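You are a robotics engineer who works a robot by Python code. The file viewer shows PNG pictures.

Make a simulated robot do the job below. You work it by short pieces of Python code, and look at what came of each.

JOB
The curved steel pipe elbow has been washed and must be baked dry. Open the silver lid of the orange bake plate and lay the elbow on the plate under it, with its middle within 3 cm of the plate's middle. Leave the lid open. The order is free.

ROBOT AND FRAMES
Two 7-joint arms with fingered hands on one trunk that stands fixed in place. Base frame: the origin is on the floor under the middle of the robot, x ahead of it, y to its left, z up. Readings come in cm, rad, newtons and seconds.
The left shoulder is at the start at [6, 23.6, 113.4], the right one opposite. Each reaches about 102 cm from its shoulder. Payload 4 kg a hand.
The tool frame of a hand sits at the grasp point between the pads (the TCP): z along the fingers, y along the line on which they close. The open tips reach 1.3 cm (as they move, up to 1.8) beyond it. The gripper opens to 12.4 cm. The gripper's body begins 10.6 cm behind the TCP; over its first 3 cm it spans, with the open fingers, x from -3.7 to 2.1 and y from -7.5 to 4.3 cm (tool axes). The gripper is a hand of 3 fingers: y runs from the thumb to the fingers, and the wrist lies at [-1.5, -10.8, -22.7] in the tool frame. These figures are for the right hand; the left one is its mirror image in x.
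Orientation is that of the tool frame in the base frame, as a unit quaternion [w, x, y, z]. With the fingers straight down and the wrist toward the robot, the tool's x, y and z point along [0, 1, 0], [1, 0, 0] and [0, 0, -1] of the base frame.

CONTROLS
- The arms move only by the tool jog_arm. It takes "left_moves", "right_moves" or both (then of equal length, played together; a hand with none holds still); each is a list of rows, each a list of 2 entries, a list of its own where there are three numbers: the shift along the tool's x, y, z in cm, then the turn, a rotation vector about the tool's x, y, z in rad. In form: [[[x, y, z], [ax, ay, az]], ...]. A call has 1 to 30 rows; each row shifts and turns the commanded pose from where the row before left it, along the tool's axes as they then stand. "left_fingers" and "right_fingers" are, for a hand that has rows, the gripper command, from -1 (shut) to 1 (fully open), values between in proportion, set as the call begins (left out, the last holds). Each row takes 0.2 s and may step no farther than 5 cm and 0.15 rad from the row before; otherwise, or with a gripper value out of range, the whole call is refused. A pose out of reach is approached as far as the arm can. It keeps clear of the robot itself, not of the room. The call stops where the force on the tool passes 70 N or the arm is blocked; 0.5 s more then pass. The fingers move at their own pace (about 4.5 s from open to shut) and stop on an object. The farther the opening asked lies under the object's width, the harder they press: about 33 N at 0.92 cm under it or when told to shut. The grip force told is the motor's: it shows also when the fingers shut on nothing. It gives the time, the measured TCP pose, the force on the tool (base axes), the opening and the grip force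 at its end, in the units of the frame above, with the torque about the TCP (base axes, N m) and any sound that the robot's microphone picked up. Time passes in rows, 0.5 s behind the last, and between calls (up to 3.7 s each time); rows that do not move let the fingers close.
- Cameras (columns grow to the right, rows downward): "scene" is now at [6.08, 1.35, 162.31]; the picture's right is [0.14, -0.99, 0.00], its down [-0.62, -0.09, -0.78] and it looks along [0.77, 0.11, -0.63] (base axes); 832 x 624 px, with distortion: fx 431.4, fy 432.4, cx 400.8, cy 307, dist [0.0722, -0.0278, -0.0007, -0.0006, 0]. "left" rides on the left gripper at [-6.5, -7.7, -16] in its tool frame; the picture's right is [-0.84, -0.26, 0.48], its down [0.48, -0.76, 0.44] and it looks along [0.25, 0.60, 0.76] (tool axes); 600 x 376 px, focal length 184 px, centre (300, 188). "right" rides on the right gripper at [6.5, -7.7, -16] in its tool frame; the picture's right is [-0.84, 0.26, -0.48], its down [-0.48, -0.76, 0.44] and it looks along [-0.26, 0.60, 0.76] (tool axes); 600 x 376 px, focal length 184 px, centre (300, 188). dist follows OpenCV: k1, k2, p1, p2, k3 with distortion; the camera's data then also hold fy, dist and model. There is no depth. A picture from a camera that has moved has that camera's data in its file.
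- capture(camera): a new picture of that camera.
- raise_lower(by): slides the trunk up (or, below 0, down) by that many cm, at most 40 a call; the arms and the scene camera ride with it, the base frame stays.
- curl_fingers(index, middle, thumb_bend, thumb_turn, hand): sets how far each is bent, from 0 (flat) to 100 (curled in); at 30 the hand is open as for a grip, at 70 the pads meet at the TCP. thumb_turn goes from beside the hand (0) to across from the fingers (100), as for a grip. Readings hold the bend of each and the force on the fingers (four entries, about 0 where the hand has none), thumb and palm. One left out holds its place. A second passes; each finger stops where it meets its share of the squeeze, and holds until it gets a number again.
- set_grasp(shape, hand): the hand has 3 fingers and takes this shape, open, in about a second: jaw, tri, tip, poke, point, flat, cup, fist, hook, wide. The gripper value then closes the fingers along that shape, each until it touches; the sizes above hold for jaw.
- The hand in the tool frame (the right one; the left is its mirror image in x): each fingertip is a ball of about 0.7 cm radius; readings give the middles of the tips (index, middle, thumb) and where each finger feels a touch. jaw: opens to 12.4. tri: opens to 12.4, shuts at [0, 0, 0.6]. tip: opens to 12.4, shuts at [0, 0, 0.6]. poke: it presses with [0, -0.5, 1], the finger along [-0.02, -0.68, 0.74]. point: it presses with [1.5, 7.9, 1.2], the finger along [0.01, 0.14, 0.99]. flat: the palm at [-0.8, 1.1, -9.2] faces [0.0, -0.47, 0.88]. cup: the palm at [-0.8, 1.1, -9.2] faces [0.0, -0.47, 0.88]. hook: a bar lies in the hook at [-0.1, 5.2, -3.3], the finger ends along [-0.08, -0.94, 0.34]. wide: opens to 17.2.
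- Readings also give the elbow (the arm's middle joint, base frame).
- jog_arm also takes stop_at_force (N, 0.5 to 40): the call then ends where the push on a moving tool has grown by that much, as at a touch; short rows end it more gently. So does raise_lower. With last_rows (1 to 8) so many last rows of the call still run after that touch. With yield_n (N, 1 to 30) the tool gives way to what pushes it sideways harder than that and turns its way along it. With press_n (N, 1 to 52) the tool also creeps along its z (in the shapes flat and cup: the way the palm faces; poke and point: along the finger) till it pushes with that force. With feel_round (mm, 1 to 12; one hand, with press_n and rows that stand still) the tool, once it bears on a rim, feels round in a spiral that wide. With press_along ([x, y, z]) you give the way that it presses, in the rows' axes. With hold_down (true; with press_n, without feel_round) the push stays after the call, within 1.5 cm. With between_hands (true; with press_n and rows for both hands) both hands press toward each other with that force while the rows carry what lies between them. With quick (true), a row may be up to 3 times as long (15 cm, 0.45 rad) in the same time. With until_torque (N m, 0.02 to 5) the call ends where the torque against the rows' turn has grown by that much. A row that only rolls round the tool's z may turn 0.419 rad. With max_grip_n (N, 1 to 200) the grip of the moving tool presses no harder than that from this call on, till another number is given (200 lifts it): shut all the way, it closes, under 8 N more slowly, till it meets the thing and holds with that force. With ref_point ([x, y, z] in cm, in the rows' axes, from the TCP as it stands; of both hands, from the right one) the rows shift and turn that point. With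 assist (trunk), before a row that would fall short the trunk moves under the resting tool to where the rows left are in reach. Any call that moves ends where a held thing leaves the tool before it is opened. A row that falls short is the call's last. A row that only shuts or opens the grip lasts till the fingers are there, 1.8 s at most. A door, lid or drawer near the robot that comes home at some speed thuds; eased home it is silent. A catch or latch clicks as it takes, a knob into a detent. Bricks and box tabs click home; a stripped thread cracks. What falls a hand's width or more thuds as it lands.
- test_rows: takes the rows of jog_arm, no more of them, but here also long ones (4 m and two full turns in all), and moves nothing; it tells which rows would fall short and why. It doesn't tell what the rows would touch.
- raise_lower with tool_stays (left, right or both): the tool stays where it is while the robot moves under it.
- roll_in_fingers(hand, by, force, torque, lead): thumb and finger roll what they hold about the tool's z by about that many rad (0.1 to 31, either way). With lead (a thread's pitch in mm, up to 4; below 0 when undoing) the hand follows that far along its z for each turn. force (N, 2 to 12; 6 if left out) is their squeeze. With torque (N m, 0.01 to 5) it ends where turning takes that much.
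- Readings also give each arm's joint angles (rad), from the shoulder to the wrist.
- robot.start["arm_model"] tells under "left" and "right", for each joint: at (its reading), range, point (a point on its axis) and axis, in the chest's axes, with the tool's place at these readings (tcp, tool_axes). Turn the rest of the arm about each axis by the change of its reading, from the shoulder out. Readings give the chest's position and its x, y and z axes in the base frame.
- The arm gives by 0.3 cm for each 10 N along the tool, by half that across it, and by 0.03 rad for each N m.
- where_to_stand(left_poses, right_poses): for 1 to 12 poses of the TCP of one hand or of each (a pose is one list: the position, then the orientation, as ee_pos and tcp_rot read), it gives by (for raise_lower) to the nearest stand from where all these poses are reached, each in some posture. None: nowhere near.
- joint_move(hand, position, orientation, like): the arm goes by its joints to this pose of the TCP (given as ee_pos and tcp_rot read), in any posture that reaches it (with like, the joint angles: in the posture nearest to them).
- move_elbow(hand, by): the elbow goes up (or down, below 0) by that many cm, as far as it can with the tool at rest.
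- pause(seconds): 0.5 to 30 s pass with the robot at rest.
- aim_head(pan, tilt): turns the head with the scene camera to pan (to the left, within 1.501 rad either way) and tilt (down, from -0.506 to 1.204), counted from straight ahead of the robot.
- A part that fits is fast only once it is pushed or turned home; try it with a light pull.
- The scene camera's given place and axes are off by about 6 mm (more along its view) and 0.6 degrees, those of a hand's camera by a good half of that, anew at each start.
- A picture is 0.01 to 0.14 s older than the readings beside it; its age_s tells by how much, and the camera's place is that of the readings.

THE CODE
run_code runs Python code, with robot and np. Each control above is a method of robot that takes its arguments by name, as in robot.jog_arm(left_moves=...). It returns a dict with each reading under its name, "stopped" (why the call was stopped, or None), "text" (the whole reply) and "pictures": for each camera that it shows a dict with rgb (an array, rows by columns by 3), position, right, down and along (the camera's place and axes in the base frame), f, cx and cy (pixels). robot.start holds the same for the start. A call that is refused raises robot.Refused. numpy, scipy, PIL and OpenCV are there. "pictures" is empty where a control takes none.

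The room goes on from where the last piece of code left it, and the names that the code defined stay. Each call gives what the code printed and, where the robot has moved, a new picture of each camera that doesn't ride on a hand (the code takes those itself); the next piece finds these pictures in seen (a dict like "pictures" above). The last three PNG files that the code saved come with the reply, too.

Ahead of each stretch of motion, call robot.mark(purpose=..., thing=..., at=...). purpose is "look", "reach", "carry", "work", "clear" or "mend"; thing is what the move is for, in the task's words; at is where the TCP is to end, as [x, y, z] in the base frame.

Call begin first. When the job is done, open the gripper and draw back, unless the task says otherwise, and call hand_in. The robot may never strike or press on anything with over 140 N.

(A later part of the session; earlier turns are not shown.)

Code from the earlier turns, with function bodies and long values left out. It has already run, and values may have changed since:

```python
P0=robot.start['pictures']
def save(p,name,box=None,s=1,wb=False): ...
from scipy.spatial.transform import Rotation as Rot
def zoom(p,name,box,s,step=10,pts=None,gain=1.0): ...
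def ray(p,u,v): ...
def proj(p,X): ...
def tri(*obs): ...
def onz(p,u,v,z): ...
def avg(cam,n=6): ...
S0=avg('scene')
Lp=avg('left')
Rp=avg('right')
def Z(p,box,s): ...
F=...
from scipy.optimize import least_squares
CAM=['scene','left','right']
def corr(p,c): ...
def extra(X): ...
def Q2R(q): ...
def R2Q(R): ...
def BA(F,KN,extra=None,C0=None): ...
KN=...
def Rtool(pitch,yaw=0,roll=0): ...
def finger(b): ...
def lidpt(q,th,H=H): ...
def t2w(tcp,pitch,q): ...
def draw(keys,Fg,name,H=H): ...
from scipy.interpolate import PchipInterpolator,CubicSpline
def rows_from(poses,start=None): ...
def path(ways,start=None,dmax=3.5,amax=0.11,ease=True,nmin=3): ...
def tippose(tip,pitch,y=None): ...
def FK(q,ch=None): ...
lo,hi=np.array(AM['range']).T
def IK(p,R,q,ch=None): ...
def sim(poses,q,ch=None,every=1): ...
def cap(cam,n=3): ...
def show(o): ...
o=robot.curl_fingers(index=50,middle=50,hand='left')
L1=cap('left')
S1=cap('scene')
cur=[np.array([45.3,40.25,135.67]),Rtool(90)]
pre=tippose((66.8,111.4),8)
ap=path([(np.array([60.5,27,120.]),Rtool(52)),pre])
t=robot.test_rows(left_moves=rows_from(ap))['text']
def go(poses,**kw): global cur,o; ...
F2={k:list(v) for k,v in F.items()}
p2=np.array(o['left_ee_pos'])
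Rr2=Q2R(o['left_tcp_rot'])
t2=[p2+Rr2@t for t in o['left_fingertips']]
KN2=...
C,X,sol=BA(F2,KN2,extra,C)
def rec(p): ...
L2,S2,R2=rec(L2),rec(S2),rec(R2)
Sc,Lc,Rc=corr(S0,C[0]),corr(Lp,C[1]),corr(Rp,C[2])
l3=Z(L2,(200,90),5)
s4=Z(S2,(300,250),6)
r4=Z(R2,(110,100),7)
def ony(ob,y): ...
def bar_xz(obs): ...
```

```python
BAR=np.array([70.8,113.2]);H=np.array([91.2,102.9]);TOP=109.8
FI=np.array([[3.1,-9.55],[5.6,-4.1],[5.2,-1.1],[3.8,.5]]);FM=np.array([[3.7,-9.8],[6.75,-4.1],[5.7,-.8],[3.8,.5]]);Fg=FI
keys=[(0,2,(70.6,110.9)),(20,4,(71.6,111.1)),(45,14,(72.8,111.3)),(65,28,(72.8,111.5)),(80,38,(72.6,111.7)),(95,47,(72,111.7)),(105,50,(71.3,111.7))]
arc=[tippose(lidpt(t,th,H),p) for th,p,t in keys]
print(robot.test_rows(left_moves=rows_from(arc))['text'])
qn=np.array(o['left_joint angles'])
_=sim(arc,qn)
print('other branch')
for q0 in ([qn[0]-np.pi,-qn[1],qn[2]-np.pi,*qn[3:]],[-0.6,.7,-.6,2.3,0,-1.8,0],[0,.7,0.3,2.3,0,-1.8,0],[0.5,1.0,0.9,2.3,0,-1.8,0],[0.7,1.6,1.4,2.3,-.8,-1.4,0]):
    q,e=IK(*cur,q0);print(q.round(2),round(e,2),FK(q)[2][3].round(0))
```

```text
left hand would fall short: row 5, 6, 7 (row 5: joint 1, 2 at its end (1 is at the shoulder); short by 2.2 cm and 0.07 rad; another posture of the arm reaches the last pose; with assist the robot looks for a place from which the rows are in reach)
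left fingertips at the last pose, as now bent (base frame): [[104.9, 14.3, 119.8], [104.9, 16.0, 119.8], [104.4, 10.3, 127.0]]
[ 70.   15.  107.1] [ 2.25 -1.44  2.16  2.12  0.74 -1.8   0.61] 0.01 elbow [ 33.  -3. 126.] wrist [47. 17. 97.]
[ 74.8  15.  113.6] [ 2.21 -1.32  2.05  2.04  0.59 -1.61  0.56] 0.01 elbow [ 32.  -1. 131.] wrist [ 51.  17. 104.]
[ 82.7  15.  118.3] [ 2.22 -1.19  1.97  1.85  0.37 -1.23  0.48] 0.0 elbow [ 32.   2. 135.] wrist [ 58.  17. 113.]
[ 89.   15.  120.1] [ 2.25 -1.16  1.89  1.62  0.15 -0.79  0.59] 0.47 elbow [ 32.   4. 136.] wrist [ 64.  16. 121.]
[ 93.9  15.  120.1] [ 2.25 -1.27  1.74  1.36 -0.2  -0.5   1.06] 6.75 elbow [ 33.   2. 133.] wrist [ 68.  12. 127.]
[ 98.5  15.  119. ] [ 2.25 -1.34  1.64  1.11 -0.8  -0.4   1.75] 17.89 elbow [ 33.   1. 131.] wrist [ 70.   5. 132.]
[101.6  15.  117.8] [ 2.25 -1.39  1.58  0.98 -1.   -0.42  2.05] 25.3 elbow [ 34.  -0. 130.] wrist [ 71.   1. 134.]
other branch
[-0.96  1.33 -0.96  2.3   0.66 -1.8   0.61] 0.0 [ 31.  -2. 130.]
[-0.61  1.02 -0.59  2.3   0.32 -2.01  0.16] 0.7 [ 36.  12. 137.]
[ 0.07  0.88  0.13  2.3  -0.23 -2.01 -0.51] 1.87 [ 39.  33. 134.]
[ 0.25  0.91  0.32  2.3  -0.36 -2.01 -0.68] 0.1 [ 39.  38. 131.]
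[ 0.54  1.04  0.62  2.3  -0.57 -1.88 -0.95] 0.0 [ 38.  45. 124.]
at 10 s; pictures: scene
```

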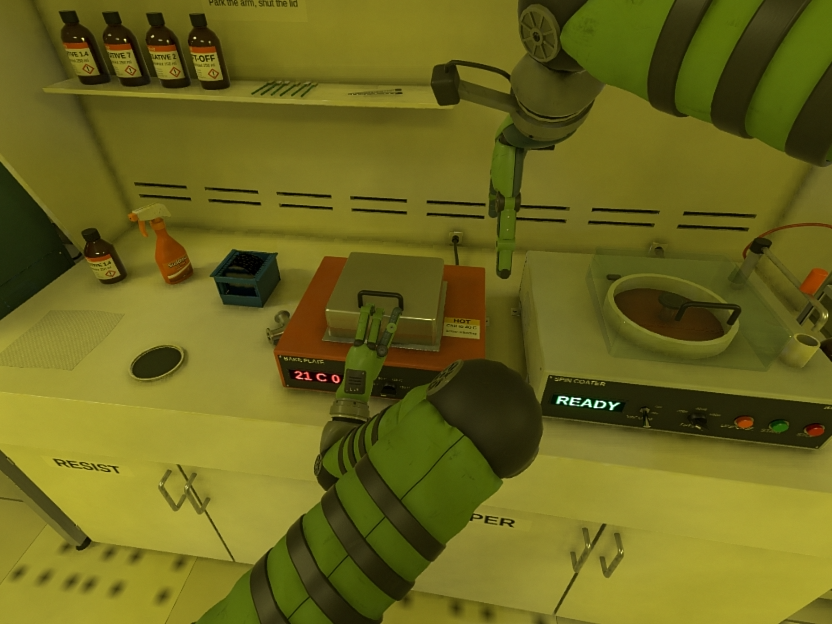

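```python
def jl(q0,q1,n=12):
    for u in np.linspace(0,1,n+1):
        q=q0+(q1-q0)*u;p,R,pts=FK(q)
        print(round(u,2),'tcp',p.round(1),'tip',(p+R@[0,3.8,.5]).round(1),'z',R[:,2].round(2),'elb',pts[3].round(0),'wr',pts[5].round(0))
for q0 in ([0.54,1.04,0.62,2.3,-.57,-1.88,-.95],[0.9,1.5,1.1,2.3,-.9,-1.5,-1.5]):
    q1,e=IK(*cur,q0);print(q1,e);jl(qn,q1)
print()
for p,pt in[((62,18,120),25),((60,22,122),35),((63,16,116),15)]:
    q1,e=IK(np.array(p,float),Rtool(pt),[0.7,.9,0.7,2.3,-.57,-1.5,-.95]);print(p,pt,q1,e);jl(qn,q1,8)
```

```text
[ 0.541  1.038  0.624  2.296 -0.568 -1.882 -0.949] 0.0016197817146866085
0.0 tcp [ 65.8  14.9 107.9] tip [ 66.8  14.9 111.6] z [ 0.99  0.   -0.13] elb [ 31.  -3. 131.] wr [ 42.  16. 100.]
0.08 tcp [ 65.8  12.4 121.3] tip [ 66.1  12.3 125.1] z [ 1.   -0.03  0.05] elb [ 26.  -1. 138.] wr [ 44.  15. 109.]
0.17 tcp [ 63.5  12.3 133.2] tip [ 63.2  12.2 137. ] z [ 0.98 -0.02  0.21] elb [ 20.   3. 145.] wr [ 44.  15. 118.]
0.25 tcp [ 60.1  14.7 142.7] tip [ 59.3  14.6 146.5] z [0.94 0.01 0.34] elb [ 15.   9. 149.] wr [ 42.  16. 125.]
0.33 tcp [ 56.9  19.1 149.3] tip [ 55.8  19.2 152.9] z [0.9  0.07 0.42] elb [ 11.  16. 152.] wr [ 41.  19. 130.]
0.42 tcp [ 54.9  24.6 152.5] tip [ 53.6  24.8 156. ] z [0.88 0.14 0.46] elb [  9.  24. 153.] wr [ 40.  23. 132.]
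0.5 tcp [ 54.6  30.1 152.3] tip [ 53.3  30.5 155.9] z [0.87 0.21 0.45] elb [  9.  31. 152.] wr [ 40.  26. 132.]
0.58 tcp [ 56.2  34.3 149.1] tip [ 55.   34.9 152.7] z [0.88 0.26 0.39] elb [ 11.  39. 150.] wr [ 41.  29. 130.]
0.67 tcp [ 59.2  36.2 143.3] tip [ 58.3  37.  147. ] z [0.91 0.28 0.31] elb [ 14.  44. 146.] wr [ 42.  30. 126.]
0.75 tcp [ 62.8  35.2 135.7] tip [ 62.3  35.9 139.4] z [0.94 0.26 0.2 ] elb [ 20.  48. 142.] wr [ 44.  29. 120.]
0.83 tcp [ 65.8  30.9 126.7] tip [ 65.9  31.6 130.5] z [0.98 0.2  0.09] elb [ 26.  49. 136.] wr [ 45.  26. 114.]
0.92 tcp [ 67.1  23.9 117.2] tip [ 67.7  24.4 121. ] z [ 0.99  0.12 -0.03] elb [ 32.  48. 130.] wr [ 44.  22. 107.]
1.0 tcp [ 65.8  15.1 107.7] tip [ 66.8  15.1 111.4] z [ 0.99 -0.   -0.14] elb [ 38.  45. 124.] wr [ 42.  17. 100.]
[ 0.955  1.501  1.082  2.295 -0.869 -1.451 -1.43 ] 0.0004580897671014957
0.0 tcp [ 65.8  14.9 107.9] tip [ 66.8  14.9 111.6] z [ 0.99  0.   -0.13] elb [ 31.  -3. 131.] wr [ 42.  16. 100.]
0.08 tcp [ 66.5  13.5 119.7] tip [ 67.1  13.5 123.5] z [ 1.    0.   -0.01] elb [ 27.   1. 139.] wr [ 44.  15. 109.]
0.17 tcp [ 65.4  14.4 130.3] tip [ 65.6  14.4 134.2] z [1.   0.03 0.09] elb [ 21.   6. 146.] wr [ 44.  16. 118.]
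0.25 tcp [ 63.3  17.5 138.8] tip [ 63.2  17.5 142.7] z [0.98 0.06 0.18] elb [ 17.  14. 151.] wr [ 43.  18. 124.]
0.33 tcp [ 61.2  22.1 144.6] tip [ 60.8  22.2 148.4] z [0.97 0.11 0.23] elb [ 13.  22. 153.] wr [ 42.  21. 129.]
0.42 tcp [ 59.7  27.7 147.2] tip [ 59.2  27.8 151. ] z [0.95 0.17 0.25] elb [ 10.  31. 152.] wr [ 41.  25. 131.]
0.5 tcp [ 59.4  32.9 146.6] tip [ 59.   33.2 150.4] z [0.95 0.21 0.23] elb [ 10.  40. 150.] wr [ 40.  29. 131.]
0.58 tcp [ 60.5  36.9 143.2] tip [ 60.1  37.3 147. ] z [0.95 0.24 0.19] elb [ 11.  48. 145.] wr [ 41.  32. 128.]
0.67 tcp [ 62.5  38.5 137.4] tip [ 62.4  39.  141.2] z [0.96 0.25 0.13] elb [ 14.  54. 138.] wr [ 42.  33. 124.]
0.75 tcp [ 65.   37.1 130.2] tip [ 65.2  37.6 134. ] z [0.97 0.22 0.05] elb [ 18.  58. 130.] wr [ 43.  32. 118.]
0.83 tcp [ 67.   32.5 122.2] tip [ 67.5  33.  126. ] z [ 0.98  0.17 -0.02] elb [ 23.  59. 121.] wr [ 44.  29. 112.]
0.92 tcp [ 67.5  25.  114.5] tip [ 68.3  25.2 118.2] z [ 0.99  0.1  -0.09] elb [ 28.  57. 112.] wr [ 44.  24. 106.]
1.0 tcp [ 65.8  15.1 107.7] tip [ 66.8  15.1 111.4] z [ 0.99  0.   -0.14] elb [ 32.  52. 104.] wr [ 42.  17. 100.]

(62, 18, 120) 25 [ 0.814  0.51   1.129  2.5    0.079 -1.423 -0.854] 0.00011001321605293823
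0.0 tcp [ 65.8  14.9 107.9] tip [ 66.8  14.9 111.6] z [ 0.99  0.   -0.13] elb [ 31.  -3. 131.] wr [ 42.  16. 100.]
0.12 tcp [ 65.3  13.3 121.6] tip [ 65.7  13.2 125.4] z [1.   0.04 0.02] elb [ 24.  -0. 140.] wr [ 43.  14. 110.]
0.25 tcp [ 62.6  14.4 132.6] tip [ 62.7  14.3 136.5] z [0.99 0.1  0.12] elb [ 18.   4. 147.] wr [ 41.  14. 119.]
0.38 tcp [ 59.7  17.6 139.9] tip [ 59.5  17.8 143.7] z [0.97 0.16 0.16] elb [ 12.  12. 151.] wr [ 39.  15. 126.]
0.5 tcp [ 57.8  21.9 142.8] tip [ 57.8  22.3 146.6] z [0.97 0.22 0.13] elb [  9.  20. 153.] wr [ 37.  18. 129.]
0.62 tcp [ 57.8  25.4 141.6] tip [ 58.1  26.  145.3] z [0.97 0.23 0.03] elb [  8.  30. 153.] wr [ 36.  20. 130.]
0.75 tcp [ 59.3  26.5 136.7] tip [ 60.1  27.2 140.4] z [ 0.97  0.2  -0.11] elb [ 11.  38. 150.] wr [ 36.  22. 128.]
0.88 tcp [ 61.3  24.1 129.1] tip [ 62.7  24.6 132.7] z [ 0.96  0.12 -0.27] elb [ 16.  44. 146.] wr [ 37.  22. 125.]
1.0 tcp [ 62.  18. 120.] tip [ 64.1  18.  123.2] z [ 0.91 -0.   -0.42] elb [ 23.  47. 141.] wr [ 37.  20. 120.]
(60, 22, 122) 35 [ 1.207  0.073  1.382  2.496  0.191 -0.992 -0.533] 0.0003993182093833402
0.0 tcp [ 65.8  14.9 107.9] tip [ 66.8  14.9 111.6] z [ 0.99  0.   -0.13] elb [ 31.  -3. 131.] wr [ 42.  16. 100.]
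0.12 tcp [ 66.2  14.8 116.8] tip [ 67.   14.8 120.6] z [ 0.99  0.06 -0.08] elb [ 26.  -1. 138.] wr [ 43.  15. 108.]
0.25 tcp [ 65.3  15.8 124.3] tip [ 66.1  15.8 128. ] z [ 0.99  0.12 -0.06] elb [ 21.   2. 143.] wr [ 42.  14. 115.]
0.38 tcp [ 63.9  17.7 129.6] tip [ 64.7  17.9 133.4] z [ 0.98  0.17 -0.08] elb [ 17.   7. 148.] wr [ 41.  15. 121.]
0.5 tcp [ 62.5  20.2 132.6] tip [ 63.4  20.5 136.3] z [ 0.97  0.2  -0.13] elb [ 13.  12. 151.] wr [ 39.  17. 125.]
0.62 tcp [ 61.4  22.4 133. ] tip [ 62.7  22.9 136.6] z [ 0.96  0.2  -0.22] elb [ 10.  19. 153.] wr [ 37.  19. 127.]
0.75 tcp [ 60.8  23.9 131.2] tip [ 62.5  24.3 134.6] z [ 0.93  0.16 -0.33] elb [  9.  26. 153.] wr [ 36.  21. 128.]
0.88 tcp [ 60.5  23.9 127.3] tip [ 62.6  24.2 130.5] z [ 0.89  0.1  -0.45] elb [  9.  33. 152.] wr [ 35.  22. 128.]
1.0 tcp [ 60.  22. 122.] tip [ 62.6  22.  124.8] z [ 0.82  0.   -0.57] elb [ 11.  39. 150.] wr [ 35.  24. 126.]
(63, 16, 116) 15 [ 0.693  0.815  0.942  2.468 -0.268 -1.705 -0.992] 0.00017659896476740134
0.0 tcp [ 65.8  14.9 107.9] tip [ 66.8  14.9 111.6] z [ 0.99  0.   -0.13] elb [ 31.  -3. 131.] wr [ 42.  16. 100.]
0.12 tcp [ 64.9  12.6 124.2] tip [ 65.1  12.5 128.1] z [1.   0.01 0.07] elb [ 24.   0. 141.] wr [ 43.  14. 112.]
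0.25 tcp [ 61.3  14.3 137.1] tip [ 60.9  14.2 141. ] z [0.97 0.06 0.22] elb [ 16.   7. 148.] wr [ 41.  15. 122.]
0.38 tcp [ 57.5  19.  145. ] tip [ 56.9  19.1 148.8] z [0.95 0.13 0.3 ] elb [ 11.  16. 152.] wr [ 39.  17. 128.]
0.5 tcp [ 55.8  24.9 147.3] tip [ 55.2  25.2 151. ] z [0.94 0.2  0.29] elb [  8.  27. 153.] wr [ 38.  21. 130.]
0.62 tcp [ 56.9  29.2 144.2] tip [ 56.5  29.8 148. ] z [0.95 0.24 0.2 ] elb [ 10.  37. 151.] wr [ 37.  24. 129.]
0.75 tcp [ 59.9  29.7 137. ] tip [ 60.   30.4 140.8] z [0.97 0.22 0.06] elb [ 15.  45. 146.] wr [ 38.  25. 125.]
0.88 tcp [ 62.7  25.2 127.1] tip [ 63.6  25.7 130.8] z [ 0.99  0.13 -0.1 ] elb [ 23.  49. 139.] wr [ 39.  22. 119.]
1.0 tcp [ 63.  16. 116.] tip [ 64.5  16.  119.5] z [ 0.97  0.   -0.26] elb [ 31.  48. 132.] wr [ 38.  18. 111.]
at 10 s; pictures: none, as the robot has not moved
```

```python
def dev(q0,q1):
    P=np.array([FK(q0+(q1-q0)*u)[0] for u in np.linspace(0,1,15)]);a,b=P[0],P[-1]
    t=np.clip((P-a)@(b-a)/((b-a)@(b-a)),0,1);return np.linalg.norm(P-(a+t[:,None]*(b-a)),axis=1).max(),np.linalg.norm(np.diff(P,axis=0),axis=1).sum(),P
def IKe(p,R,q0,j2):
    f=lambda q:np.r_[(FK(q)[0]-p)/10,3*Rot.from_matrix(R@FK(q)[1].T).as_rotvec(),q[1]-j2]
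    s_=least_squares(f,q0,bounds=(lo+.05,hi-.05));return s_.x,s_.cost
out=[]
for x in(60,63):
  for y in(22,28):
    for z in(118,124):
      for pt in(25,35,45):
        for j2 in(.55,.8):
          p=np.array([x,y,z],float);q1,c=IKe(p,Rtool(pt),np.array([.9,.6,1.2,2.4,0,-1.2,-.9]),j2)
          if c<1e-5:
            d,Ln,P=dev(qn,q1);out.append((round(Ln+np.linalg.norm(p-cur[0]),1),round(d,1),x,y,z,pt,q1.round(2),P[:,0].max().round(1)))
out.sort(key=lambda a:a[0])
for a in out[:22]:print(a)
```

```text
(np.float64(54.6), np.float64(6.7), 60, 28, 124, 45, array([ 1.61,  0.55,  1.95,  2.37,  0.66, -0.79, -1.35]), np.float64(66.7))
(np.float64(56.5), np.float64(7.7), 60, 28, 124, 35, array([ 1.6 ,  0.55,  1.85,  2.46,  0.29, -0.91, -1.08]), np.float64(66.5))
(np.float64(58.2), np.float64(9.1), 60, 22, 124, 45, array([ 1.35,  0.55,  1.85,  2.38,  0.72, -0.98, -1.35]), np.float64(66.3))
(np.float64(59.0), np.float64(11.6), 60, 28, 118, 45, array([ 1.52,  0.55,  1.73,  2.45,  0.43, -0.86, -1.17]), np.float64(66.5))
(np.float64(59.8), np.float64(7.7), 63, 28, 124, 45, array([ 1.48,  0.55,  1.82,  2.29,  0.64, -0.79, -1.36]), np.float64(66.9))
(np.float64(60.2), np.float64(9.9), 60, 22, 124, 35, array([ 1.32,  0.55,  1.75,  2.47,  0.4 , -1.1 , -1.14]), np.float64(66.1))
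(np.float64(61.9), np.float64(9.5), 60, 28, 124, 25, array([ 1.52,  0.55,  1.68,  2.51, -0.02, -1.1 , -0.9 ]), np.float64(66.3))
(np.float64(62.0), np.float64(9.0), 63, 28, 124, 35, array([ 1.47,  0.55,  1.73,  2.38,  0.27, -0.9 , -1.09]), np.float64(66.8))
(np.float64(62.2), np.float64(15.6), 60, 22, 118, 45, array([ 1.25,  0.55,  1.63,  2.46,  0.52, -1.04, -1.18]), np.float64(66.2))
(np.float64(63.2), np.float64(8.9), 60, 28, 124, 35, array([ 1.48,  0.8 ,  1.87,  2.46,  0.4 , -1.01, -1.4 ]), np.float64(66.3))
(np.float64(63.4), np.float64(11.8), 63, 22, 124, 45, array([ 1.24,  0.55,  1.73,  2.31,  0.69, -0.96, -1.35]), np.float64(66.4))
(np.float64(63.5), np.float64(8.7), 60, 28, 124, 45, array([ 1.45,  0.8 ,  1.96,  2.37,  0.74, -0.98, -1.63]), np.float64(66.3))
(np.float64(64.3), np.float64(14.3), 63, 28, 118, 45, array([ 1.39,  0.55,  1.61,  2.37,  0.41, -0.84, -1.17]), np.float64(66.7))
(np.float64(65.5), np.float64(13.9), 60, 28, 118, 45, array([ 1.44,  0.8 ,  1.79,  2.45,  0.53, -0.99, -1.47]), np.float64(66.3))
(np.float64(65.5), np.float64(12.7), 63, 22, 124, 35, array([ 1.22,  0.55,  1.63,  2.39,  0.37, -1.07, -1.13]), np.float64(66.3))
(np.float64(65.8), np.float64(10.0), 60, 28, 124, 25, array([ 1.46,  0.8 ,  1.74,  2.51,  0.06, -1.1 , -1.2 ]), np.float64(66.3))
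(np.float64(66.9), np.float64(12.6), 60, 22, 124, 35, array([ 1.24,  0.8 ,  1.79,  2.47,  0.44, -1.21, -1.41]), np.float64(66.0))
(np.float64(67.0), np.float64(12.6), 60, 22, 124, 45, array([ 1.23,  0.8 ,  1.88,  2.38,  0.74, -1.17, -1.58]), np.float64(66.1))
(np.float64(67.0), np.float64(18.3), 63, 22, 118, 45, array([ 1.15,  0.55,  1.51,  2.38,  0.49, -1.01, -1.18]), np.float64(66.3))
(np.float64(67.6), np.float64(11.7), 63, 28, 124, 25, array([ 1.4 ,  0.55,  1.56,  2.43, -0.03, -1.08, -0.9 ]), np.float64(66.5))
(np.float64(67.6), np.float64(11.1), 63, 28, 124, 35, array([ 1.4 ,  0.8 ,  1.79,  2.38,  0.37, -0.99, -1.4 ]), np.float64(66.4))
(np.float64(67.8), np.float64(11.0), 63, 28, 124, 45, array([ 1.37,  0.8 ,  1.87,  2.29,  0.71, -0.96, -1.64]), np.float64(66.5))
at 10 s; pictures: none, as the robot has not moved
```

```python
pm=np.array([60.,25,123]);q1,c=IKe(pm,Rtool(35),np.array([1.4,.7,1.8,2.4,.4,-1.,-1.3]),.7);print(q1,c);jl(qn,q1,10)
robot.mark(purpose='mend',thing='arm posture for opening the silver lid',at=list(map(float,pm)))
try:
    o=robot.joint_move(hand='left',position=list(map(float,pm)),orientation=R2Q(Rtool(35)),like=list(map(float,q1)));show(o)
    cur=[pm,Rtool(35)]
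    pre=tippose((67.6,111.4),4)
    ap=path([(np.array([63.2,17,111.]),Rtool(12)),pre])
    print(robot.test_rows(left_moves=rows_from(ap+arc))['text'])
    _=sim(ap+arc,np.array(o['left_joint angles']))
except robot.Refused as e: print('refused',e)
```

```text
[ 1.395  0.7    1.788  2.48   0.366 -1.076 -1.269] 2.4795277087830636e-18
0.0 tcp [ 65.8  14.9 107.9] tip [ 66.8  14.9 111.6] z [ 0.99  0.   -0.13] elb [ 31.  -3. 131.] wr [ 42.  16. 100.]
0.1 tcp [ 66.2  15.6 116. ] tip [ 67.   15.7 119.7] z [ 0.99  0.1  -0.08] elb [ 27.   0. 138.] wr [ 43.  15. 107.]
0.2 tcp [ 65.5  17.2 122.7] tip [ 66.2  17.4 126.5] z [ 0.98  0.19 -0.06] elb [ 23.   5. 144.] wr [ 42.  14. 113.]
0.3 tcp [ 64.3  19.6 127.9] tip [ 65.1  19.9 131.7] z [ 0.96  0.26 -0.08] elb [ 19.  10. 149.] wr [ 41.  14. 119.]
0.4 tcp [ 63.   22.2 131.3] tip [ 63.8  22.8 135. ] z [ 0.94  0.31 -0.13] elb [ 15.  17. 152.] wr [ 40.  16. 124.]
0.5 tcp [ 61.7  24.9 133. ] tip [ 62.8  25.6 136.6] z [ 0.92  0.33 -0.2 ] elb [ 12.  24. 153.] wr [ 38.  17. 127.]
0.6 tcp [ 60.8  27.1 133. ] tip [ 62.2  27.9 136.5] z [ 0.9   0.32 -0.29] elb [ 10.  32. 152.] wr [ 37.  20. 129.]
0.7 tcp [ 60.3  28.4 131.7] tip [ 62.   29.2 135. ] z [ 0.88  0.27 -0.38] elb [  9.  39. 150.] wr [ 36.  22. 130.]
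0.8 tcp [ 60.1  28.7 129.3] tip [ 62.2  29.3 132.5] z [ 0.87  0.2  -0.46] elb [ 10.  46. 146.] wr [ 35.  24. 130.]
0.9 tcp [ 60.1  27.5 126.3] tip [ 62.5  27.9 129.3] z [ 0.84  0.11 -0.53] elb [ 11.  52. 141.] wr [ 35.  26. 129.]
1.0 tcp [ 60.  25. 123.] tip [ 62.6  25.  125.8] z [ 0.82  0.   -0.57] elb [ 14.  56. 134.] wr [ 35.  27. 127.]
stopped: None
time: 16.4
left_ee_pos: [59.97, 25.03, 123.02]
left_tcp_rot: [0.329, 0.625, 0.628, 0.327]
left_wrist_force: [0.0, -0.4, -0.1]
left_ft_torque: [-0.02, -0.03, 0.03]
left_finger_gap: 6.79
left_grip_force: 0.0
left_shape: fingers
left_bend: [50.0, 50.0, 100.0, 0.0]
left_finger forces: [0.0, 0.0, 0.1, 0.0, 0.0, 0.1]
left_fingertips: [[-0.8, 3.77, 0.53], [0.88, 3.79, 0.5], [-4.84, 8.03, -5.36]]
left_joint angles: [1.405, 0.649, 1.784, 2.485, 0.354, -1.073, -1.208]
left_elbow: [13.57, 55.41, 136.12]
trunk travel left (down, up): [-49.7, 9.3]
chest position: [0.19, 0.2, 113.45]
every row is in reach
left fingertips at the last pose, as now bent (base frame): [[104.9, 14.3, 119.9], [104.9, 16.0, 119.9], [104.4, 10.3, 127.1]]
[ 60.   24.2 121.9] [ 1.35  0.67  1.7   2.51  0.27 -1.13 -1.18] 0.0 elbow [ 15.  56. 135.] wrist [ 35.  26. 125.]
[ 60.2  22.8 119.8] [ 1.23  0.72  1.55  2.54  0.12 -1.26 -1.15] 0.0 elbow [ 19.  56. 133.] wrist [ 35.  24. 122.]
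[ 60.8  20.9 117.1] [ 1.07  0.83  1.33  2.55 -0.09 -1.44 -1.14] 0.0 elbow [ 24.  55. 130.] wrist [ 36.  22. 117.]
[ 61.6  19.2 114.4] [ 0.95  0.94  1.15  2.53 -0.3  -1.57 -1.16] 0.0 elbow [ 28.  54. 126.] wrist [ 37.  21. 112.]
[ 62.7  17.6 112. ] [ 0.86  1.05  1.01  2.47 -0.5  -1.66 -1.18] 0.01 elbow [ 32.  53. 122.] wrist [ 38.  19. 107.]
[ 64.2  16.3 109.8] [ 0.8   1.15  0.9   2.37 -0.67 -1.71 -1.18] 0.01 elbow [ 34.  51. 118.] wrist [ 40.  18. 103.]
[ 65.9  15.4 108.3] [ 0.76  1.21  0.85  2.28 -0.76 -1.72 -1.16] 0.0 elbow [ 36.  50. 116.] wrist [ 42.  17. 100.]
[ 66.8  15.  107.6] [ 0.74  1.24  0.82  2.23 -0.81 -1.73 -1.15] 0.0 elbow [ 36.  49. 115.] wrist [43. 17. 98.]
[ 70.   15.  107.1] [ 0.71  1.27  0.81  2.12 -0.84 -1.69 -1.1 ] 0.0 elbow [ 37.  48. 114.] wrist [47. 17. 97.]
[ 74.8  15.  113.6] [ 0.68  1.17  0.94  2.04 -0.66 -1.54 -1.07] 0.0 elbow [ 37.  48. 119.] wrist [ 51.  17. 104.]
[ 82.7  15.  118.3] [ 0.61  1.09  1.05  1.85 -0.35 -1.25 -1.09] 0.0 elbow [ 37.  46. 123.] wrist [ 58.  17. 113.]
[ 89.   15.  120.1] [ 0.51  1.02  1.07  1.62  0.02 -0.96 -1.23] 0.01 elbow [ 38.  43. 127.] wrist [ 64.  17. 121.]
[ 93.9  15.  120.1] [ 0.37  1.02  1.    1.35  0.34 -0.75 -1.42] 0.0 elbow [ 40.  39. 128.] wrist [ 69.  17. 126.]
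[ 98.5  15.  119. ] [ 0.2   1.06  0.84  1.01  0.78 -0.56 -1.75] 0.0 elbow [ 42.  33. 128.] wrist [ 75.  17. 128.]
[101.6  15.  117.8] [ 0.09  1.16  0.78  0.73  1.07 -0.48 -2.05] 0.0 elbow [ 44.  29. 126.] wrist [ 79.  17. 128.]
at 16 s; pictures: scene
```

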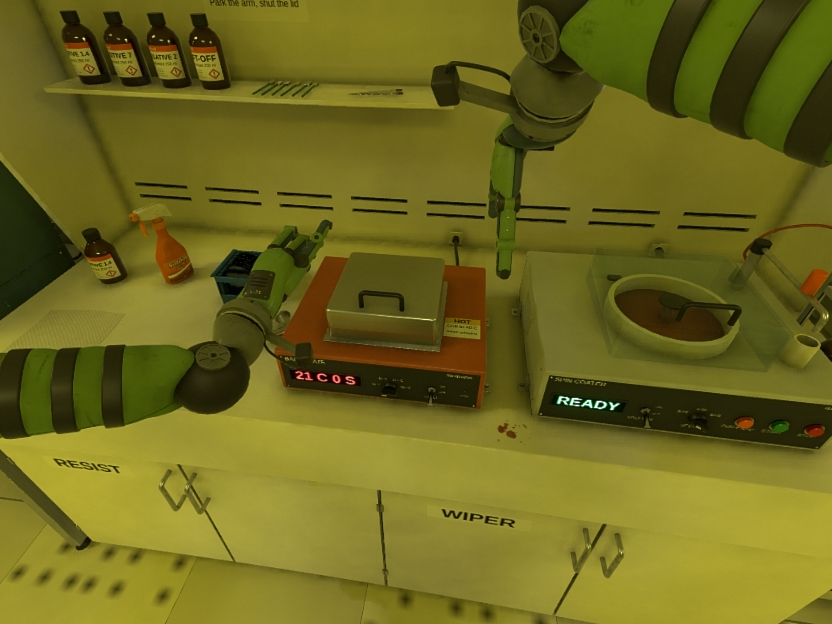

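```python
L3=cap('left');S3=cap('scene')
zoom(L3,'c.png',(180,170,460,376),4,10,gain=1.5)
pre=tippose((68.2,111.4),3)
ap=path([(np.array([64.0,17.5,112.]),Rtool(14)),pre])
robot.mark(purpose='reach',thing='handle of the silver lid',at=[float(x) for x in pre[0]])
go(ap)
L4=cap('left')
def segd(p,a,b):
    t=np.clip((p-a)@(b-a)/((b-a)@(b-a)),0,1);return np.linalg.norm(p-a-t*(b-a))
def gaps(tcp,pitch,th,H):
    gb=gl=9
    for Fx in(FI,FM):
        P=[lidpt(t2w(tcp,pitch,q),-th,H) for q in Fx]
        for a,b,r in zip(P[:-1],P[1:],[.85,.75,.7]):
            gb=min(gb,segd(BAR,a,b)-r-.45)
            for u in np.linspace(0,1,8):
                q=a+(b-a)*u;gl=min(gl,np.hypot(max(69.1-q[0],0),max(q[1]-TOP,0))-r)
    return gb,gl
def arcposes(ths,keys,H):
    K=np.array([[k[0],k[1],*k[2]] for k in keys]);f=PchipInterpolator(K[:,0],K[:,1:])
    return [tippose(lidpt(f(t)[1:],t,H),f(t)[0]) for t in ths],[f(t)[0] for t in ths]
def check(keys,H,Ht,ths):
    ps,pi=arcposes(ths,keys,H)
    for t,(p,R),pt in zip(ths,ps,pi):
        ok=[a for a in np.arange(t-5,t+6,.25) if min(gaps(p[[0,2]],pt,a,Ht))>0 and lidpt(t2w(p[[0,2]],pt,FI[-1]),-a,Ht)[1]<BAR[1]]
        print(t,round(float(pt)),(ok[0],ok[-1]) if ok else None, lidpt(t2w(p[[0,2]],pt,FI[-1]),-ok[0],Ht).round(1) if ok else '')
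check(keys,H,H,[0,10,20,30,45,55,65,80,95,105])
zoom(L4,'b.png',(200,90,440,290),5,10,gain=1.6,pts=[(BAR[0],y,BAR[1]) for y in(11.3,15,18.9)]+[(69.3,y,TOP) for y in(5,15,25)])
```

```text
stopped: None
time: 18.5
left_ee_pos: [67.21, 15.16, 107.7]
left_tcp_rot: [0.488, 0.514, 0.511, 0.487]
left_wrist_force: [1.0, -0.4, -0.3]
left_ft_torque: [0.01, 0.02, 0.01]
left_finger_gap: 6.79
left_grip_force: 0.0
left_shape: fingers
left_bend: [50.0, 50.0, 100.0, 0.0]
left_finger forces: [0.1, 0.0, 0.1, 0.0, 0.0, 0.0]
left_fingertips: [[-0.8, 3.77, 0.53], [0.88, 3.79, 0.5], [-4.84, 8.03, -5.36]]
left_joint angles: [0.74, 1.248, 0.827, 2.218, -0.831, -1.719, -1.15]
left_elbow: [36.48, 49.45, 114.92]
left joints allow a turn about the tool's z of: [4.189, -1.571]
trunk travel left (down, up): [-49.7, 9.3]
chest position: [0.18, 0.16, 113.5]
aim [ 67.502  15.05  107.631] rot err [ 0.002 -0.002 -0.004]
0 2 (np.float64(-0.5), np.float64(1.0)) [ 70.7 111.1]
10 3 (np.float64(10.0), np.float64(11.25)) [ 71.1 111. ]
20 4 (np.float64(20.25), np.float64(21.5)) [ 71.6 111. ]
30 7 (np.float64(30.75), np.float64(32.0)) [ 72.1 110.9]
45 14 (np.float64(45.75), np.float64(46.0)) [ 72.7 111.1]
55 21 None 
65 28 None 
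80 38 None 
95 47 (np.float64(94.75), np.float64(94.75)) [ 72.  111.8]
105 50 (np.float64(104.25), np.float64(105.5)) [ 71.4 112. ]
at 19 s; pictures: scene, c.png, b.png
```

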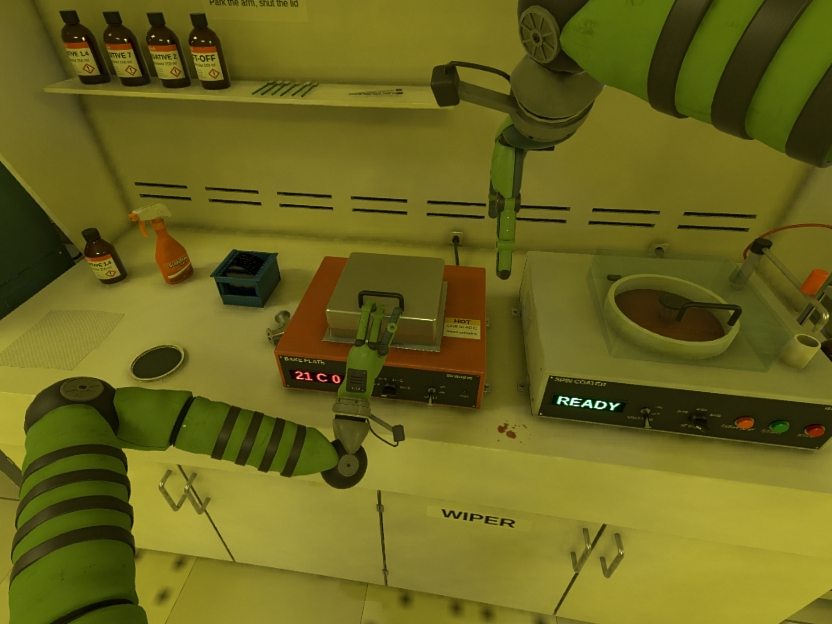

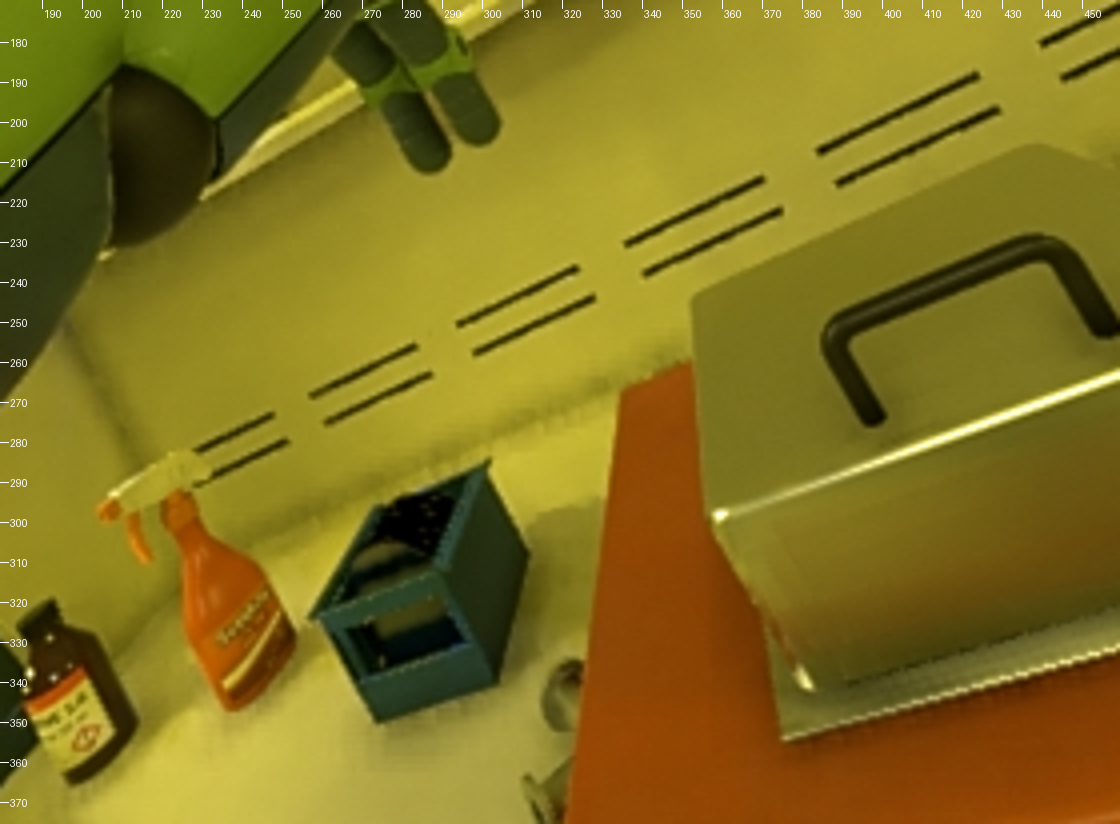

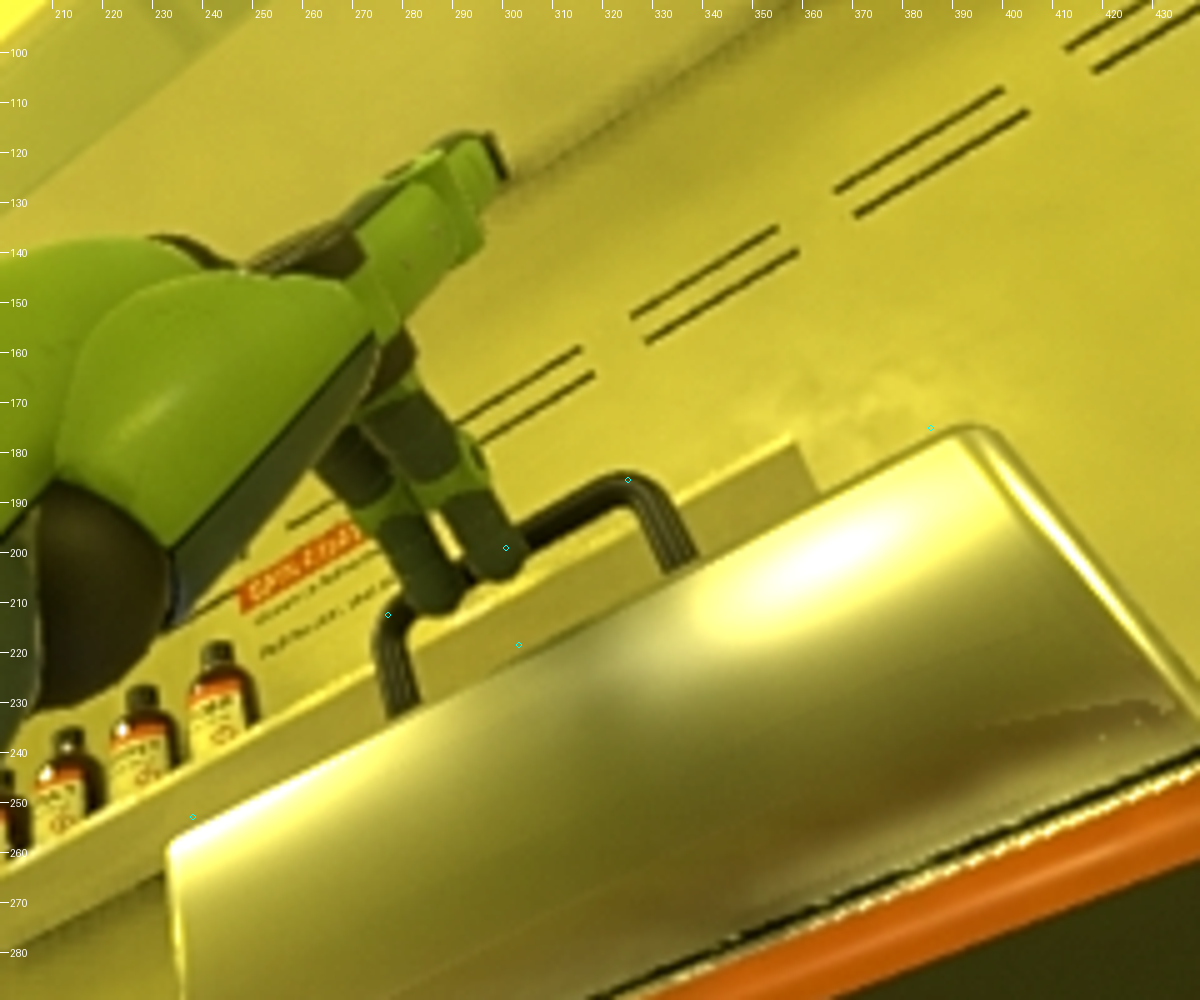

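```python
l5=Z(L3,(180,170),4);l6=Z(L4,(200,90),5);sS=Z(Sc,(255,235),5);lS=Z(Lc,(300,50),6)
print('bar',bar_xz([l5(940,284),l6(560,518),sS(630,292)]),'foot',tri(l5(873,417),sS(532,359),lS(543,514)),tri(l5(1104,330),sS(734,376),lS(728,407)))
print('plFL',tri(l5(782,742),sS(340,527),lS(441,739)),'lidBL',tri(l5(690,297),sS(482,87),lS(234,380)),'boxBL',tri(l5(621,391),sS(350,105),lS(85,482)))
TOP=109.6
print('rel pitch / depth -> play cm (z of tip at bar contact)')
ds=[70.5,71,71.5,72,72.5,73,73.5]
print('   ',ds)
for rp in range(0,-66,-5):
    row=[]
    for d in ds:
        ok=[z for z in np.arange(110.2,113.2,.05) if min(gaps(np.array([d,z])-t2w(np.zeros(2),rp,FI[-1]),rp,0,H))>0]
        row.append(f'{ok[-1]-ok[0]:.2f}({ok[-1]:.1f})' if ok else '    -      ')
    print(rp,*row)
```

```text
bar [ 70.718 113.126] foot (array([ 70.88,  19.12, 109.45]), [0.09, 0.07, 0.04]) (array([ 70.81,  11.09, 109.53]), [0.05, 0.03, 0.03])
plFL (array([ 67.73,  26.99, 102.17]), [0.09, 0.09, 0.01]) lidBL (array([ 90.26,  25.96, 109.47]), [0.07, 0.07, 0.06]) boxBL (array([ 99.85,  36.14, 101.65]), [0.12, 0.12, 0.16])
rel pitch / depth -> play cm (z of tip at bar contact)
    [70.5, 71, 71.5, 72, 72.5, 73, 73.5]
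0 1.30(111.6) 0.50(110.8)     -           -           -       0.20(113.1) 0.25(113.1)
-5 1.40(111.7) 0.75(111.1) 0.10(110.4)     -           -       0.00(113.1) 0.00(113.1)
-10 1.55(111.8) 1.05(111.3) 0.45(110.7) 0.10(110.4) 0.00(110.3)     -           -      
-15 1.60(111.9) 1.20(111.5) 0.75(111.0) 0.30(110.6) 0.20(110.5) 0.15(110.4) 0.15(110.4)
-20 1.70(112.0) 1.30(111.6) 0.95(111.2) 0.55(110.8) 0.35(110.6) 0.35(110.6) 0.35(110.6)
-25 1.70(112.0) 1.40(111.7) 1.10(111.4) 0.80(111.1) 0.55(110.8) 0.40(110.8) 0.30(110.9)
-30 1.75(112.0) 1.50(111.8) 1.25(111.5) 0.95(111.3) 0.50(111.0) 0.25(111.0) 0.05(111.1)
-35 1.75(112.0) 1.55(111.8) 1.35(111.7) 0.85(111.5) 0.35(111.2) 0.00(111.1)     -      
-40 1.75(112.0) 1.60(111.9) 1.15(111.8) 0.70(111.6) 0.20(111.4)     -           -      
-45 1.65(112.0) 1.45(111.9) 0.95(111.8) 0.55(111.8) 0.00(111.7)     -           -      
-50 1.50(112.0) 1.20(112.0) 0.75(111.9) 0.20(111.9)     -           -           -      
-55 1.35(112.0) 0.95(112.0) 0.40(112.0)     -           -           -           -      
-60 1.20(112.0) 0.65(112.0) 0.10(112.1)     -           -           -           -      
-65 1.05(112.0) 0.30(112.0)     -           -           -           -           -
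at 19 s; pictures: none, as the robot has not moved
```

```python
BAR=np.array([70.78,113.15])
keys=[(0,2,(70.6,111.2)),(20,3,(71.1,111.5)),(35,5,(71.4,111.6)),(50,15,(71.5,111.7)),(65,28,(71.5,111.75)),(80,40,(71.4,111.8)),(95,48,(71.2,111.9)),(105,51,(70.9,112.))]
ps,_=arcposes([0,3,7,12,17,22,27,32,35],keys,H)
ps=[tippose((69.4,111.1),2.5)]+ps
cur=[np.array([67.35,15.1,107.67]),cur[1]]
robot.mark(purpose='work',thing='silver lid of the bake plate',at=[float(x) for x in ps[-1][0]])
go(ps,stop_at_force=14)
L5=cap('left');S5=cap('scene');R5=cap('right')
zoom(S5,'a.png',(290,200,490,380),6,10,gain=1.6)
zoom(L5,'b.png',(180,80,600,376),3,10,gain=1.6)
zoom(R5,'c.png',(130,60,300,215),7,10,gain=1.7)
```

```text
stopped: None
time: 25.8
left_ee_pos: [79.38, 14.96, 117.87]
left_tcp_rot: [0.478, 0.519, 0.52, 0.481]
left_wrist_force: [-1.8, -0.4, 0.8]
left_ft_torque: [-0.02, -0.07, 0.02]
left_finger_gap: 6.79
left_grip_force: 1.1
left_shape: fingers
left_bend: [50.0, 46.0, 100.0, 0.0]
left_finger forces: [0.0, 1.8, 0.0, 0.0, 0.1, 0.0]
left_fingertips: [[-0.8, 3.77, 0.53], [1.49, 4.49, 0.31], [-4.84, 8.03, -5.36]]
left_touch: [-, [1.21, 5.24, 0.79], -]
left_joint angles: [0.642, 1.138, 1.011, 1.929, -0.571, -1.417, -1.068]
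left_elbow: [37.31, 46.68, 120.15]
left joints allow a turn about the tool's z of: [6.283, -5.411]
trunk travel left (down, up): [-49.7, 9.3]
chest position: [0.19, 0.15, 113.53]
aim [ 79.142  15.05  117.641] rot err [ 0.002 -0.007  0.004]
at 26 s; pictures: scene, a.png, b.png, c.png
```

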